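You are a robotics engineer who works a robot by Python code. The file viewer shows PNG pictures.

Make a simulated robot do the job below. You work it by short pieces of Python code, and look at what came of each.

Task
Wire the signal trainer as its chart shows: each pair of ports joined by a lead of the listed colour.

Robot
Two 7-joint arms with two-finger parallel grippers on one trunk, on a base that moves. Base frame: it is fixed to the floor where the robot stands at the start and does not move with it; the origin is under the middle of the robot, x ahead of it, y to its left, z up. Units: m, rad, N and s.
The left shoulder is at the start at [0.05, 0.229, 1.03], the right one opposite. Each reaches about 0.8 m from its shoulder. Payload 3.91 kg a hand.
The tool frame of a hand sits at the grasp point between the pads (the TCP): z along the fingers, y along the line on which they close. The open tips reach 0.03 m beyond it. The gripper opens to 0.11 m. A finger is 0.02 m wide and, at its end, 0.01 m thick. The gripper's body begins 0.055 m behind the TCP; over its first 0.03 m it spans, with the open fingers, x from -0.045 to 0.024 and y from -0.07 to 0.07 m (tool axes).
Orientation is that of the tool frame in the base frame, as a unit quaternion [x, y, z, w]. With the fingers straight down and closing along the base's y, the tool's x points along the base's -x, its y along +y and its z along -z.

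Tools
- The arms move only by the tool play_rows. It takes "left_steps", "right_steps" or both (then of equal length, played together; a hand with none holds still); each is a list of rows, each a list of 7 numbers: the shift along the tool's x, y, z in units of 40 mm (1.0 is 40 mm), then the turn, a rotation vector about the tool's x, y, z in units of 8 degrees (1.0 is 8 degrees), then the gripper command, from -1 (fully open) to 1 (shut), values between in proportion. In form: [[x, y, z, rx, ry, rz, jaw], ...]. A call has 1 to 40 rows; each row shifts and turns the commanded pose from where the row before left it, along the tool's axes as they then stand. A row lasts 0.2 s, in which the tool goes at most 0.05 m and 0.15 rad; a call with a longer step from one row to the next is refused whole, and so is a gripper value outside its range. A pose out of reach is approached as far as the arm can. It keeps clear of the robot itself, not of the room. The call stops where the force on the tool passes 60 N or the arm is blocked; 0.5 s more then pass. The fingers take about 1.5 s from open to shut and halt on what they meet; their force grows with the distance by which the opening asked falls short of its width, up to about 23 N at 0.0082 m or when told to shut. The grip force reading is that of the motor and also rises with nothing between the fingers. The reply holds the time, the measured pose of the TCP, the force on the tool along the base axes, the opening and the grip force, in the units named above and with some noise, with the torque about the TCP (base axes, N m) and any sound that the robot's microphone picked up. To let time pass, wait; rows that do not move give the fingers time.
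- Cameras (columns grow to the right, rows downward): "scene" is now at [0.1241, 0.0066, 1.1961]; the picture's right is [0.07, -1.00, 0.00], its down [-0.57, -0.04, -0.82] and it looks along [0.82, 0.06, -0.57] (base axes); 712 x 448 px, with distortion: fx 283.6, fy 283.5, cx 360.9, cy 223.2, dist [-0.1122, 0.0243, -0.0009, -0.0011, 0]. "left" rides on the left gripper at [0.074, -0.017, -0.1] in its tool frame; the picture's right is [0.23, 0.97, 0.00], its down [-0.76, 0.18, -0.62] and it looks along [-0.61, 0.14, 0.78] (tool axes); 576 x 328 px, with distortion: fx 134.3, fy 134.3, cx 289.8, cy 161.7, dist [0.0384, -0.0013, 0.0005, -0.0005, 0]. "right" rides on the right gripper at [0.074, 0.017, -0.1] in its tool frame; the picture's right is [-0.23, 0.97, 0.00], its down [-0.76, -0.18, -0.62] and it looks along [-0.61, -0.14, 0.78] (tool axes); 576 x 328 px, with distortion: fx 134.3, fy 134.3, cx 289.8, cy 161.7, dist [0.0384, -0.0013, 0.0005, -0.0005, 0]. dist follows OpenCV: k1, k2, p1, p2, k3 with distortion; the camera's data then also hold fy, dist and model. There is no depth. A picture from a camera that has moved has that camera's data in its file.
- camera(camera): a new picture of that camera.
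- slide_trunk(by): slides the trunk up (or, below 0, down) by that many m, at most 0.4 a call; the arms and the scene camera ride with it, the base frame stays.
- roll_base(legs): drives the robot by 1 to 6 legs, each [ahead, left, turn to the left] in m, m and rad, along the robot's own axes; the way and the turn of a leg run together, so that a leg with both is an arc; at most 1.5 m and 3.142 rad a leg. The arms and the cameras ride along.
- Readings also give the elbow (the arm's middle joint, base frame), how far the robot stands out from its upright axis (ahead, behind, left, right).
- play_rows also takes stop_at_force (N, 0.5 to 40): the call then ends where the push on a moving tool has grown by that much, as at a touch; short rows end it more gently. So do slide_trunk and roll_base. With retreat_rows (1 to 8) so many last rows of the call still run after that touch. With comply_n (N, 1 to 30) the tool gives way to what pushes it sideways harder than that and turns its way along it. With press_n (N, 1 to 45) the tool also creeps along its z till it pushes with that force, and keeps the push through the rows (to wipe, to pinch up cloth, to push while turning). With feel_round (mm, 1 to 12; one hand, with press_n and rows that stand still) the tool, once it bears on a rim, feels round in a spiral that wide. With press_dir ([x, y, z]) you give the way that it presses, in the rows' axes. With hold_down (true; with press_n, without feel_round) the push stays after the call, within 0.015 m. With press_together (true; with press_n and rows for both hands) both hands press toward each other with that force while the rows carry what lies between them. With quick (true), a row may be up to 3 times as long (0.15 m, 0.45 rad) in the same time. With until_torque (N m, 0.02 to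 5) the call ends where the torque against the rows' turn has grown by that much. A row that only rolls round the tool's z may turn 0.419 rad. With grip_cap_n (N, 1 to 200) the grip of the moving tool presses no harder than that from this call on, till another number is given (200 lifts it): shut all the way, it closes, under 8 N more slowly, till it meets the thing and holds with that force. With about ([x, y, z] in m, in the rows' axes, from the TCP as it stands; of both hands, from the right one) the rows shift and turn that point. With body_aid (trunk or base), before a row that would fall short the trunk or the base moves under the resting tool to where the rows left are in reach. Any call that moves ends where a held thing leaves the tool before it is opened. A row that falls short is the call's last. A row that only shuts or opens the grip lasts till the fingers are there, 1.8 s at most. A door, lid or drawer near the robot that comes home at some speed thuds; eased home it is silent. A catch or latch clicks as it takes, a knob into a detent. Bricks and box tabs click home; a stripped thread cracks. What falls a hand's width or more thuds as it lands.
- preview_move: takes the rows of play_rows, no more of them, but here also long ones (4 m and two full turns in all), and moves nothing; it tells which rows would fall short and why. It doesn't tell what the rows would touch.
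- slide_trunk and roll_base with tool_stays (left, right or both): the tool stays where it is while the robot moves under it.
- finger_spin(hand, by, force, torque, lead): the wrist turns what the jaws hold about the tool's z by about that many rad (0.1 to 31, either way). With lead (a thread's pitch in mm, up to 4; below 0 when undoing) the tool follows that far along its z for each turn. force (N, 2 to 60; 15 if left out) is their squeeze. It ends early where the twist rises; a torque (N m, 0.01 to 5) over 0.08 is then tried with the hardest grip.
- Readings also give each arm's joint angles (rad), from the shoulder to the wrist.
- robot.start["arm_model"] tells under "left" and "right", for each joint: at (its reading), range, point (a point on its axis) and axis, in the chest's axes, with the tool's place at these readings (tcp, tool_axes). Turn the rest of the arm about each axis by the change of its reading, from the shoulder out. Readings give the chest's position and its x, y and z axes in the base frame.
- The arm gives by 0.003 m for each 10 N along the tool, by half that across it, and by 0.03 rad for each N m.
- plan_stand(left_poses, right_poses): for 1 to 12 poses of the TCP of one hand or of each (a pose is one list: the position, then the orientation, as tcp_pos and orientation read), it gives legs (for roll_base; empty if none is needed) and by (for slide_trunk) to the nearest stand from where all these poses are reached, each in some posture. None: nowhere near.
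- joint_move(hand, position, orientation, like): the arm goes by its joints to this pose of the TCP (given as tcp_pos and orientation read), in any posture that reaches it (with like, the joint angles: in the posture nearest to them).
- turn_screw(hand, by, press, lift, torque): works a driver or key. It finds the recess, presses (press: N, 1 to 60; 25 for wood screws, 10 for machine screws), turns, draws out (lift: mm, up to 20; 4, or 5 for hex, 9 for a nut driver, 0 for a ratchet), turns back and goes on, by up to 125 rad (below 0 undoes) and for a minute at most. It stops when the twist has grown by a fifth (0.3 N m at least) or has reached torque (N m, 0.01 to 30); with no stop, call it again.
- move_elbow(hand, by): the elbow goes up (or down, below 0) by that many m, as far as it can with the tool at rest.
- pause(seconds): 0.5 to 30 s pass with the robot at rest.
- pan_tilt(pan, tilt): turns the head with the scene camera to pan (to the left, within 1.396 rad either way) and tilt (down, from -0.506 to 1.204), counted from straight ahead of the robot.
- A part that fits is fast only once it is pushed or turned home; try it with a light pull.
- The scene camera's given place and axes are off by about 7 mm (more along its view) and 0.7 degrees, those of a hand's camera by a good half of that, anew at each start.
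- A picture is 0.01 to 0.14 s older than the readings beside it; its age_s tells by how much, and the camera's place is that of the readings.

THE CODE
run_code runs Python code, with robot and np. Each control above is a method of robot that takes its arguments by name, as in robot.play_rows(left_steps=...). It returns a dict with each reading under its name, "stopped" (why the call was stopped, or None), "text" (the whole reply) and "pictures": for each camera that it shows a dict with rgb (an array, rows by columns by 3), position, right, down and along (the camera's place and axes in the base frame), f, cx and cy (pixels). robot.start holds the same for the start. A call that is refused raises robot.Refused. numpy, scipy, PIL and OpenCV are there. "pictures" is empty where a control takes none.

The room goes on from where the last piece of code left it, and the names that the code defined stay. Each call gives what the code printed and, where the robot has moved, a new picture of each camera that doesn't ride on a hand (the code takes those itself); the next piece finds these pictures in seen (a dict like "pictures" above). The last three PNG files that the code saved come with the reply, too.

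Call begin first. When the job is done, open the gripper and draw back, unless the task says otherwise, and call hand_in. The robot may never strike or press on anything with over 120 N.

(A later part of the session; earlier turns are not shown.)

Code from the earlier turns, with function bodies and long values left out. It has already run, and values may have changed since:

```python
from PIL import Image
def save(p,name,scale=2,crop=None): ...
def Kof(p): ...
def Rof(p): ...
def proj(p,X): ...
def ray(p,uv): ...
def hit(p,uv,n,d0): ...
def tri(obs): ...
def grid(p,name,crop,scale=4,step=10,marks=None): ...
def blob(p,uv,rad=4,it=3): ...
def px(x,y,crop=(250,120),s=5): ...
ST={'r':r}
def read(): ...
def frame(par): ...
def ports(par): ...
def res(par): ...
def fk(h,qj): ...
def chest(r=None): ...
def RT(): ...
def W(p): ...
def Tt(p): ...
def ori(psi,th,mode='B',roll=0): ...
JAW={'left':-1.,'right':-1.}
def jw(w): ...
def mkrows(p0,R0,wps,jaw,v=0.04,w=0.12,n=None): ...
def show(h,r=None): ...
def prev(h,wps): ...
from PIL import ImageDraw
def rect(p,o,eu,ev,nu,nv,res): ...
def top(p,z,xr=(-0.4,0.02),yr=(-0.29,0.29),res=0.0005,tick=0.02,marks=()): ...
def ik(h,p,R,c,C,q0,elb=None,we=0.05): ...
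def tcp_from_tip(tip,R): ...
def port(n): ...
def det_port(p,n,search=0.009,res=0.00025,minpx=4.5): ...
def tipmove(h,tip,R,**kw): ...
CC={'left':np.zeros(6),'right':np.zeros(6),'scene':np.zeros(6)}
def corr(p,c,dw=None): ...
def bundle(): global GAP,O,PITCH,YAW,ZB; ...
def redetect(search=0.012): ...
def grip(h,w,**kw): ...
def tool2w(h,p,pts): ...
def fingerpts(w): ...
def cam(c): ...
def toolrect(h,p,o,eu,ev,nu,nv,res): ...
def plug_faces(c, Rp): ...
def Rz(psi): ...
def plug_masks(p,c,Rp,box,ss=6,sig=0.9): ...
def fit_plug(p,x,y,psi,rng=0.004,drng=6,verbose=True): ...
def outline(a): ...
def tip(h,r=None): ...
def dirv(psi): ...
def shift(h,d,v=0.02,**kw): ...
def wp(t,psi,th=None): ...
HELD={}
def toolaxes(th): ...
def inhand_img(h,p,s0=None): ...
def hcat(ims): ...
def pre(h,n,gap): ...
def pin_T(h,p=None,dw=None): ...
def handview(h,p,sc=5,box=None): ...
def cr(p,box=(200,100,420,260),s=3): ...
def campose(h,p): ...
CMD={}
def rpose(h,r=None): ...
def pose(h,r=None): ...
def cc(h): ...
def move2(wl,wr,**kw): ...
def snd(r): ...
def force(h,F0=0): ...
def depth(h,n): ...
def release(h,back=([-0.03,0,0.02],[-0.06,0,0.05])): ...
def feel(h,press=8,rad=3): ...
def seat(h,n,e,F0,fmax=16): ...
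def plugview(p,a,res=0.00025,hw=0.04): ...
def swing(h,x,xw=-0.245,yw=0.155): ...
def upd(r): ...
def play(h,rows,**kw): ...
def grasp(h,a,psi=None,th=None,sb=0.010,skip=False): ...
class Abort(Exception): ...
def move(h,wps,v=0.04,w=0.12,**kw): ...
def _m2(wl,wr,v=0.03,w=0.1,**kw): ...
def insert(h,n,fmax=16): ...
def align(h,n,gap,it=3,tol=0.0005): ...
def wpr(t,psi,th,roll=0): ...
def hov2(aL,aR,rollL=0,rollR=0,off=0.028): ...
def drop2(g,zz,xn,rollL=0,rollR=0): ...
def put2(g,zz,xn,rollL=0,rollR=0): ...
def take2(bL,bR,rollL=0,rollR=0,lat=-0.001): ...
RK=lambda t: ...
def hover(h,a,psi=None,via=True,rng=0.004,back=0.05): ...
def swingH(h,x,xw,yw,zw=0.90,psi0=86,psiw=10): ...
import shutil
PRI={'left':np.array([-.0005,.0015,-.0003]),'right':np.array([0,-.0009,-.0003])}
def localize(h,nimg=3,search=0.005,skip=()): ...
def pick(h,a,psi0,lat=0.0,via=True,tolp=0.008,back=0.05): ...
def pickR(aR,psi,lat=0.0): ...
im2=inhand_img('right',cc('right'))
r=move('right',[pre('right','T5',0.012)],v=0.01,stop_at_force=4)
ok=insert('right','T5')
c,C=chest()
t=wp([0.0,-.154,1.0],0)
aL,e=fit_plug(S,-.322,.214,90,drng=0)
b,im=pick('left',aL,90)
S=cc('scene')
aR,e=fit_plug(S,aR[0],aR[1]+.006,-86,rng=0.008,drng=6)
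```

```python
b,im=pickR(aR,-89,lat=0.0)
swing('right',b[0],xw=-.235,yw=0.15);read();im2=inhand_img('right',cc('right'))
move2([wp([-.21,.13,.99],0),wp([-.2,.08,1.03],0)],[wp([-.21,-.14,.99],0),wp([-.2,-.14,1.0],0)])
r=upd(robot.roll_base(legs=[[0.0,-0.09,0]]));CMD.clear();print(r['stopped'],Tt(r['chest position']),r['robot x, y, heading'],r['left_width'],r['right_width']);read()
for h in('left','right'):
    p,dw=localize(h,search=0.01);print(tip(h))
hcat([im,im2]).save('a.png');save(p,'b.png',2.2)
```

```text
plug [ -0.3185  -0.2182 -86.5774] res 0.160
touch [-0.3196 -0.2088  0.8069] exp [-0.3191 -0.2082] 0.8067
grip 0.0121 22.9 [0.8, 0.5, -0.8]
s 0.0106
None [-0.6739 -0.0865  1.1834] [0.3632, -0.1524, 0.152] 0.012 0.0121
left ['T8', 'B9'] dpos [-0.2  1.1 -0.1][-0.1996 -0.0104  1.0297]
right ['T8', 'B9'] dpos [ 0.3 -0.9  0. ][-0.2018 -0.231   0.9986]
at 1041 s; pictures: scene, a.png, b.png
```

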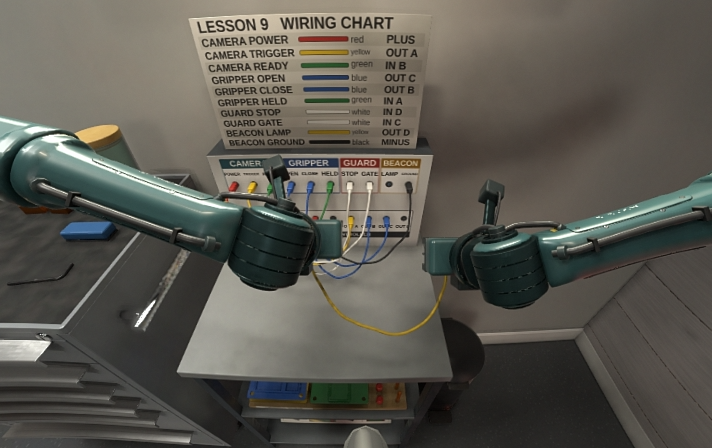

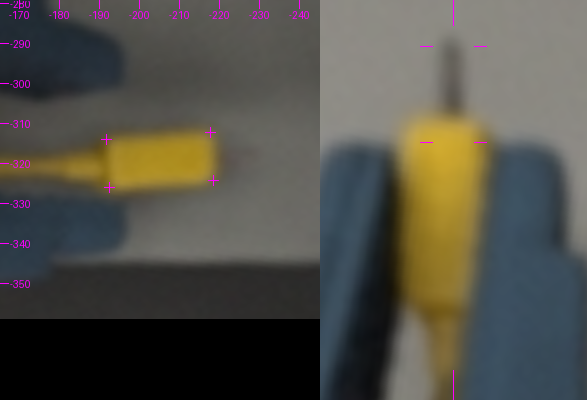

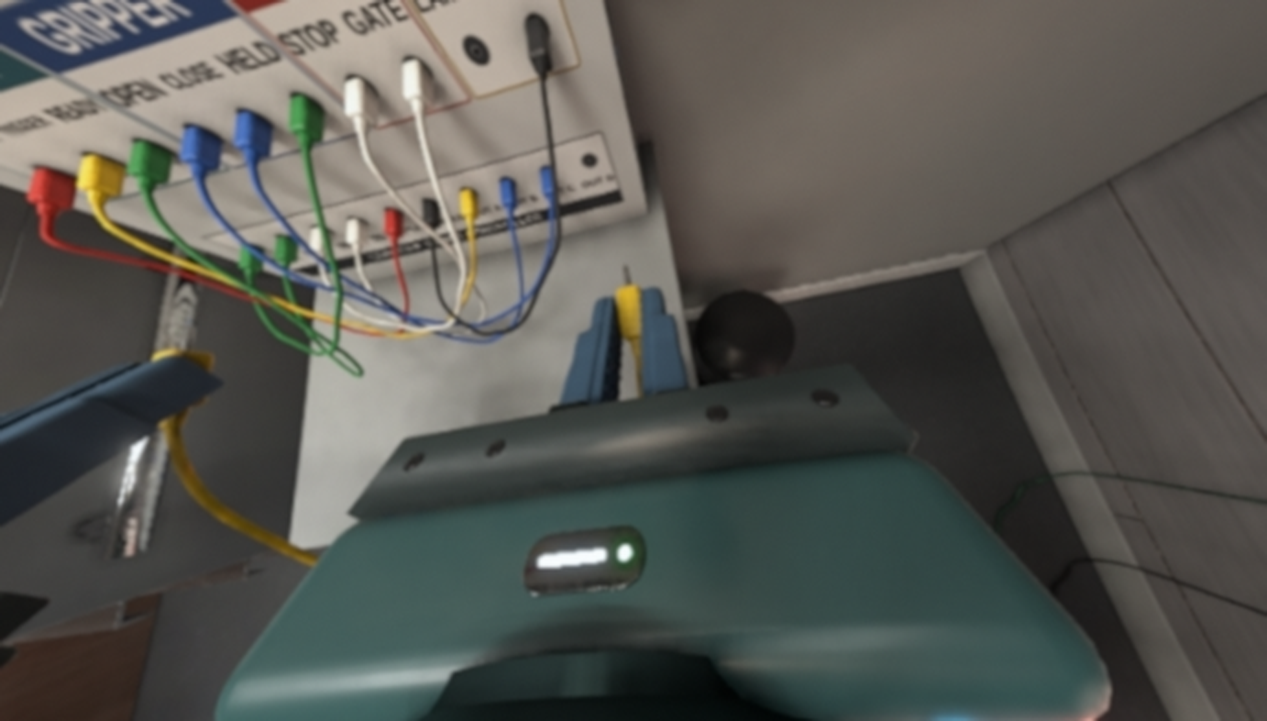

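```python
HELD['right']['s']=0.012;HELD['left']['s']=0.0108
move2([wp([-.13,-.03,1.03],0)],[wp([-.13,-.235,.95],0)],v=0.015)
r=move('right',[wp([-.065,-.233,.912],0),wp([-.054,-.21,.903],0),pre('right','B9',0.018)],v=0.008,stop_at_force=4);print(r['stopped'],force('right'))
handview('right',cc('right'),4,(160,20,420,200)).save('b.png')
```

```text
None [-0.1318 -0.1806  0.6   ]
at 1048 s; pictures: scene, b.png
```

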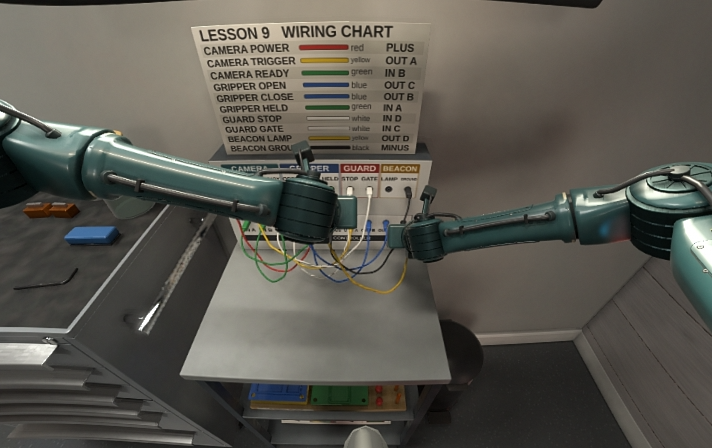

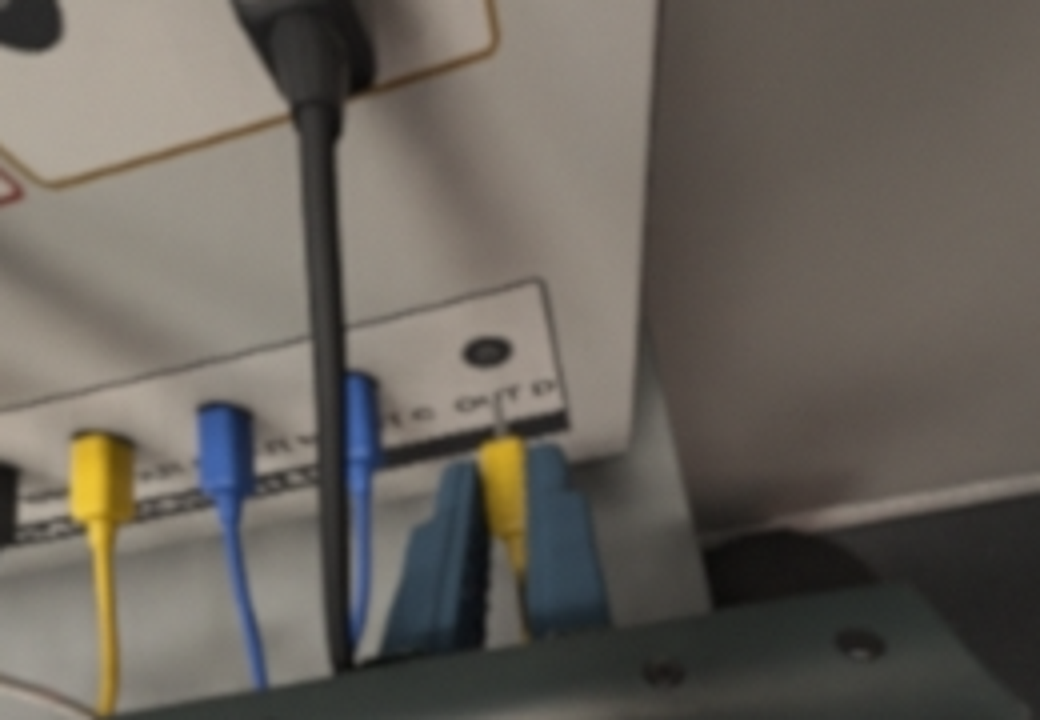

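```python
ok=insert('right','B9');print(ok);assert ok
shutil.copy('a.png','b.png')
assert release('right',([-0.03,-0.003,0.02],[-0.06,-0.02,0.06]))
r=move('right',[wp([-.19,-0.26,1.01],0)],v=0.02,stop_at_force=3);assert not r['stopped']
move('right',[wp([-.2,-.36,1.03],0)])
move('left',[wp([-.12,-.154,1.03],0),pre('left','T8',0.05)],v=0.02);r=move('left',[pre('left','T8',0.014)],v=0.01,stop_at_force=4);assert not r['stopped']
show('left')
ok=insert('left','T8');print(ok);assert ok
assert release('left',([-0.03,0,0.015],[-0.07,0,0.025]))
move('left',[wp([-.2,-.03,1.04],0),wp([-.21,.2,1.03],0)]);read();S=cc('scene');save(S,'c.png',3.6,(180,140,470,330))
```

```text
right ['B9'] dpos [ 0.6 -1.7 -0.1] pin-port mm [-16.9  -1.    0.9]
right ['B9'] dpos [ 1.3 -0.3  0.3] pin-port mm [-3.   0.8  0.4]
right ['B9'] dpos [-0.1 -1.1 -0.4] pin-port mm [-4.2 -0.3 -0.2]
right ['T8'] dpos [-0.8 -0.1 -0.3] pin-port mm [ 5.  -0.3 -0.6]
  F [-4.2 -0.4 -1.8]
  >> heard: snap
right ['T8'] dpos [ 0.5 -0.9  1.2] pin-port mm [14.  -0.7 -0.4]
push ['heard: snap'] [-4.1 -0.7  0.2]
True
unloaded [-2.1 -2.3  0.3]
left T [-0.0648 -0.1509  1.0209] psi 0.1 th 50.1 yz -0.002 F [-0.7391  0.4287 -0.2   ] w 0.012 q [ 1.68  0.   -1.91  1.31  0.84 -1.16 -1.52] elb [-0.311  0.117  1.225]
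left ['T8'] dpos [0.3 2.4 0.1] pin-port mm [-15.6   3.2   0.5]
left ['T8'] dpos [0.1 0.9 0. ] pin-port mm [-3.1 -0.1  1.1]
left ['T8'] dpos [0.1 0.9 0. ] pin-port mm [-3.5 -0.5  1.1]
left ['T8'] dpos [1.2 1.6 0.2] pin-port mm [-4.3 -0.9 -0.8]
left [] dpos [-0.5  1.5 -0.3] pin-port mm [-0.1  0.5 -0.4]
  F [0.4 0.5 2. ]
on the rim
  >> the left tool went since the first touch: [0.0078, 0.0018, 0.0017]
  >> stopped in row 5 (left hand): it sank and bears again, or is held from two sides; the commanded pose is now the measured one
feel: stopped in row 5 (left hand): it sank and bears again, or is held from two sides; the commanded pose is now the measured one [] ["left joints allow a turn about the tool's z of: [1.571, -5.411]", 'the left tool went since the first touch: [0.0078, 0.0018, 0.0017]', 'trunk travel left (down, up): [-0.416, 0.087]', 'stopped in row 5 (left hand): it sank and bears again, or is held from two sides; the commanded pose is now the measured one']
left [] dpos [-0.5  1.5 -0.3] pin-port mm [9. 1. 1.]
  F [-2.2 -0.3  1.9]
  >> heard: snap
left [] dpos [-0.5  1.5 -0.3] pin-port mm [12.3  0.2  0.7]
push ['heard: snap'] [-3.6  0.8  2. ]
True
unloaded [-0.9  1.9  2.5]
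at 1101 s; pictures: scene, b.png, a.png, c.png
```

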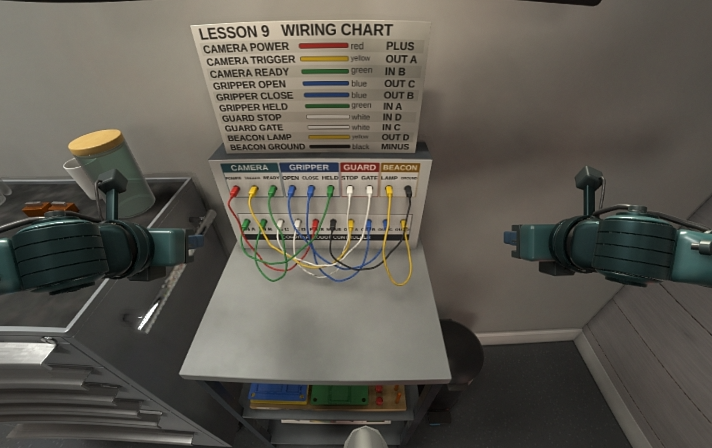

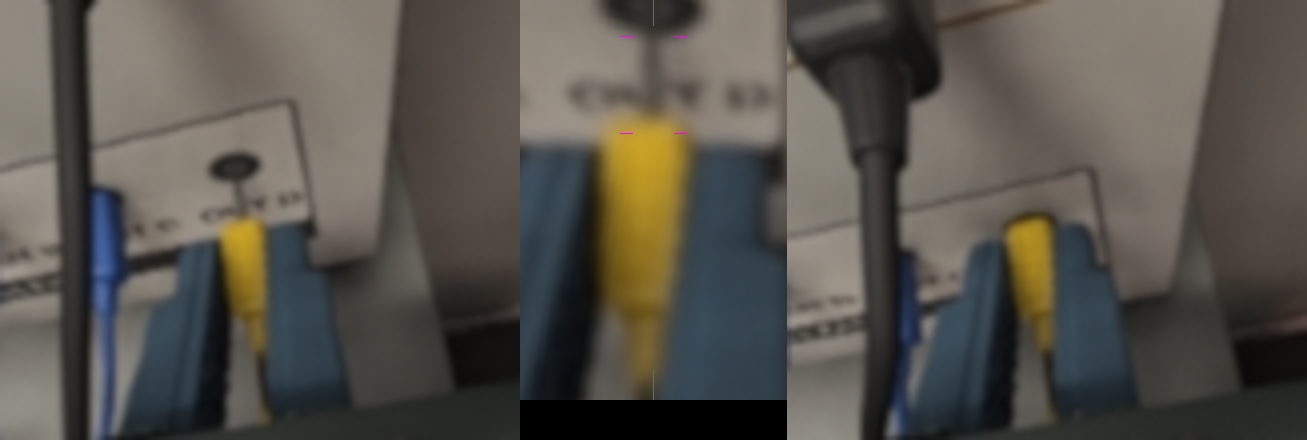

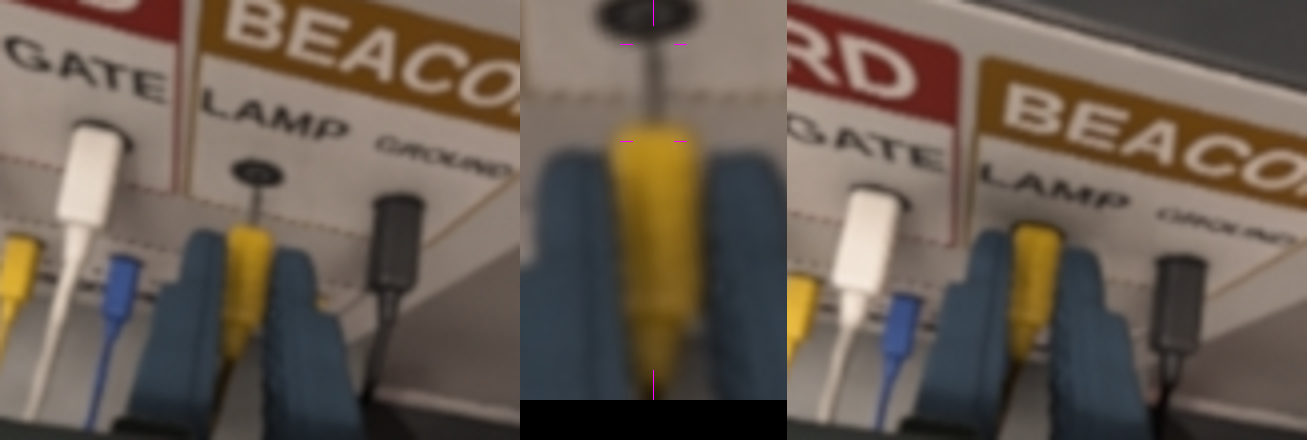

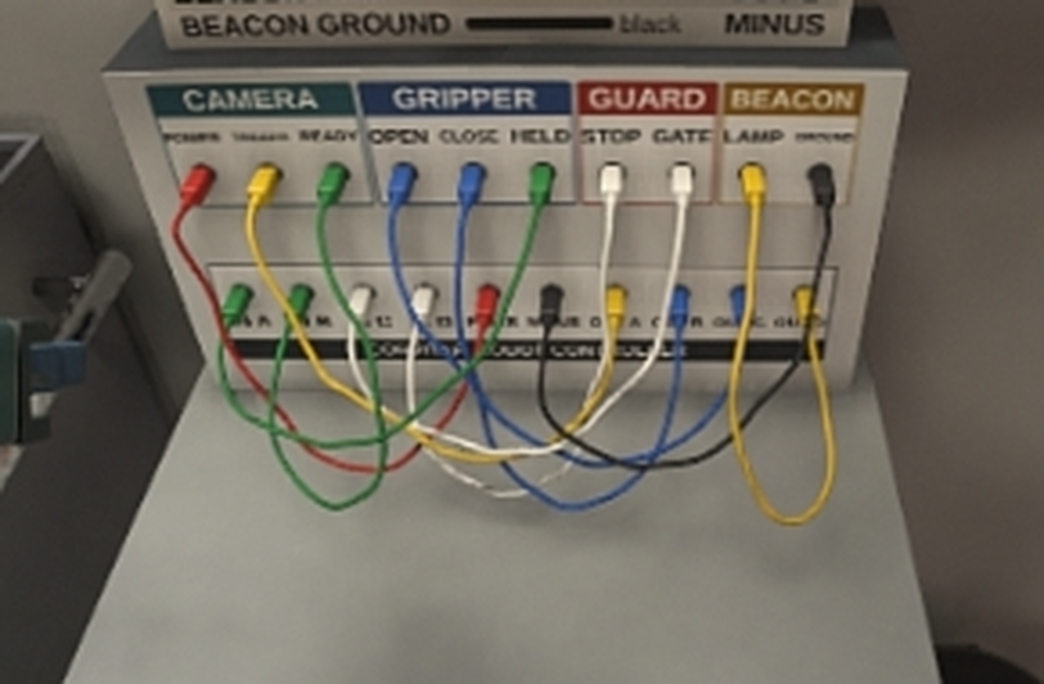

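```python
def panelview(p,names,res=0.0002):
    ims=[]
    for n in names:
        c=port(n);a=rect(p,[0.012,c[1]+.017,c[2]+.006],[0,-1,0],[-1,0,0],170,260,res)
        im=Image.fromarray(np.clip(a*1.3,0,255).astype(np.uint8));d=ImageDraw.Draw(im)
        for v in(60,190): d.line([0,v,25,v],fill=(255,0,255));d.line([145,v,170,v],fill=(255,0,255))
        d.text((3,3),n,fill=(255,0,255));ims.append(im)
    return ims
TI=[];BI=[]
for h,ys in(('left',[(.176,(0,1)),(.088,(2,3)),(0.0,(4,5))]),('right',[(-.088,(6,7)),(-.176,(8,9))])):
    for y,ks in ys:
        move(h,[wp([-.09,y,1.035],0,50)],v=0.03);read();p=cc(h);p['rgb']=np.mean([p['rgb']]+[cam(h)['rgb'] for _ in range(3)],0).astype(np.uint8)
        p=corr(p,CC[h],np.r_[0,0,0,RT()@PRI[h]])
        TI+=panelview(p,['T%d'%k for k in ks]);BI+=panelview(p,['B%d'%k for k in ks])
    move(h,[wp([-.2,y,1.04],0),wp([-.21,.2 if h=='left' else -.36,1.03],0)])
Image.fromarray(np.vstack([np.array(hcat(TI)),np.array(hcat(BI))])).save('a.png')
robot.pan_tilt(pan=0.12,tilt=0.45);S=cc('scene');save(S,'b.png',3.2,(220,70,490,390))
```

```text
at 1117 s; pictures: scene, a.png, b.png
```

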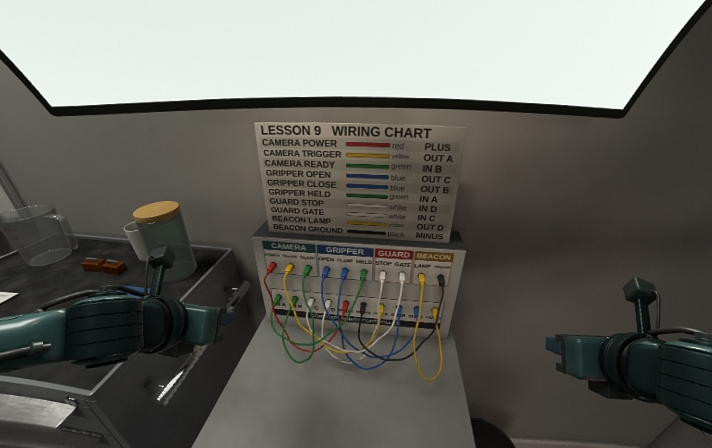

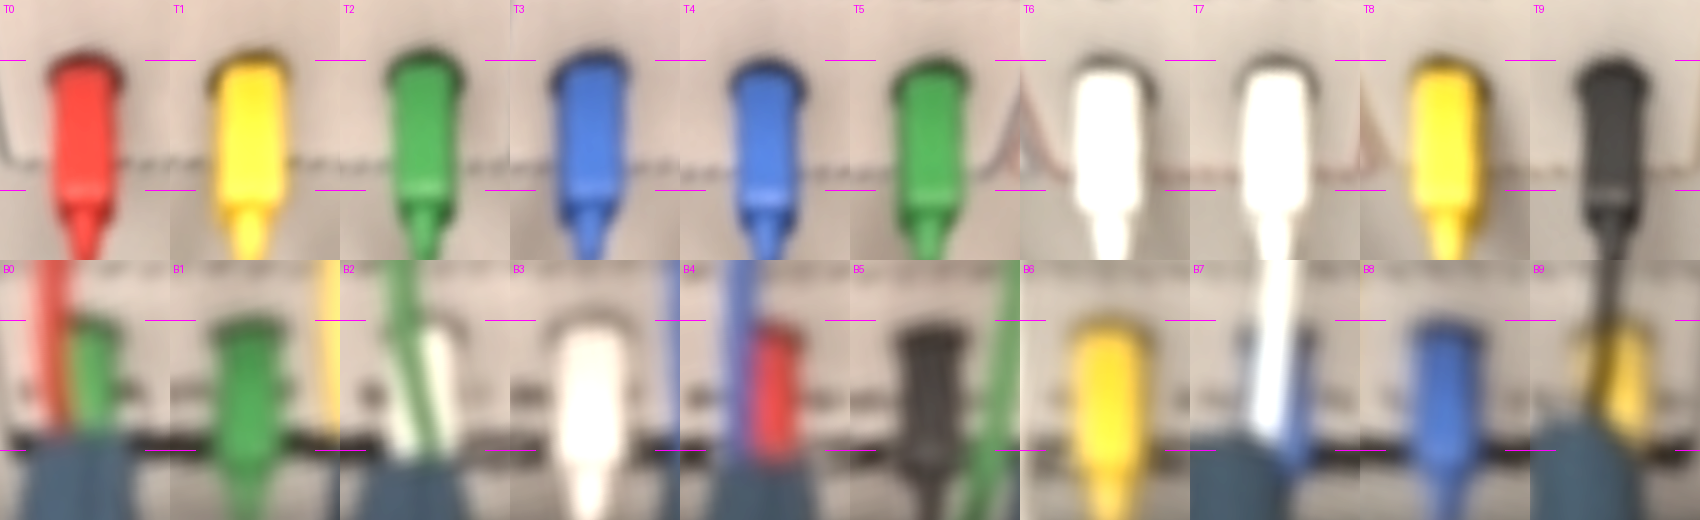

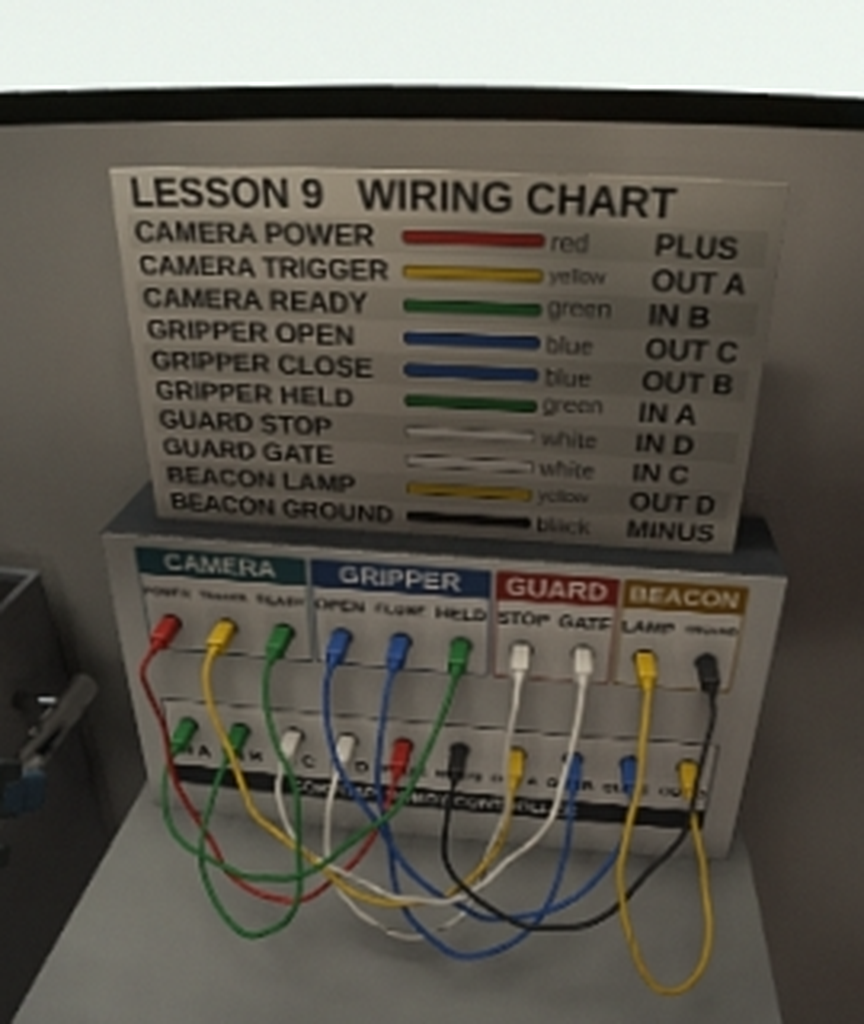

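```python
JAW['left']=JAW['right']=-1.
upd(robot.play_rows(left_steps=[[0,0,0,0,0,0,-1.]],right_steps=[[0,0,0,0,0,0,-1.]]))
r=upd(robot.roll_base(legs=[[-0.2,0,0]]));CMD.clear();print(r['stopped'],r['left_width'],r['right_width'])
robot.pan_tilt(pan=0.1,tilt=0.6);upd(robot.pause(seconds=3));print(tip('left'),tip('right'))
save(cc('scene'),'a.png',2)
```

```text
None 0.1103 0.1101
[-0.4116  0.2072  1.0345] [-0.4092 -0.3542  1.0321]
at 1124 s; pictures: scene, a.png
```

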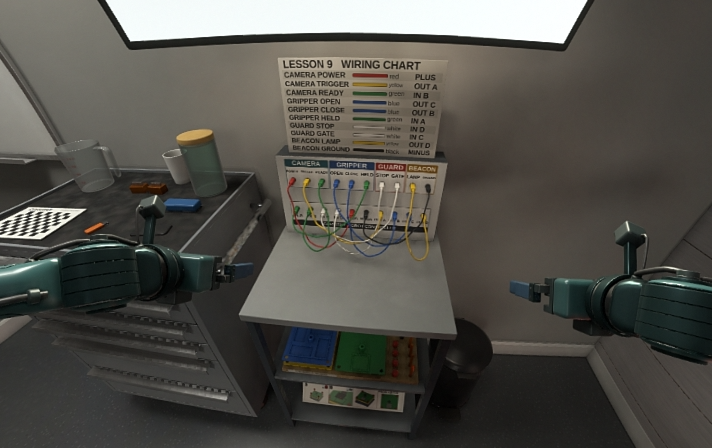

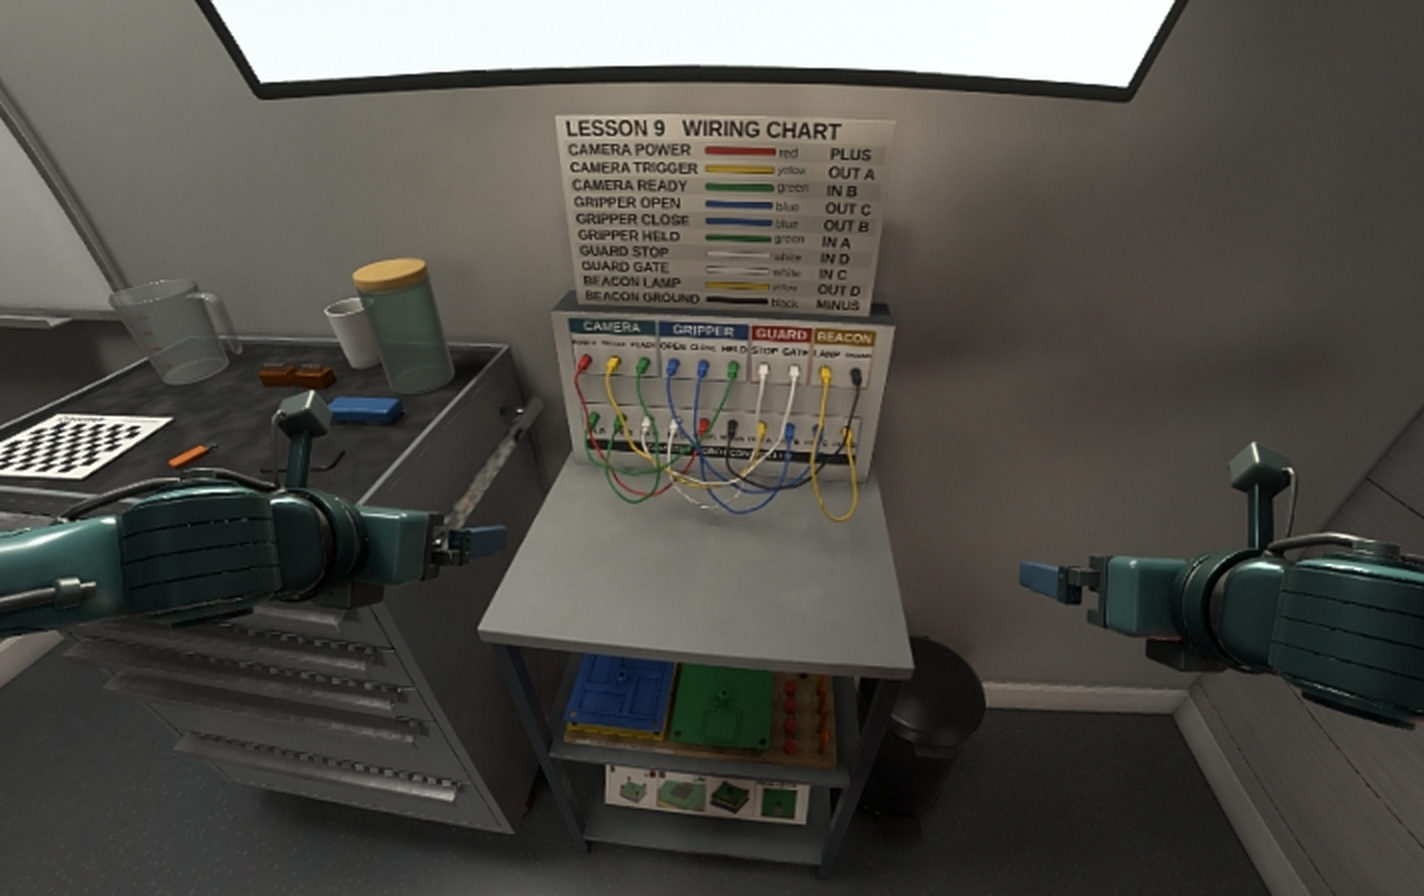

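Request:
hand_in()

```text
Handed in.
```

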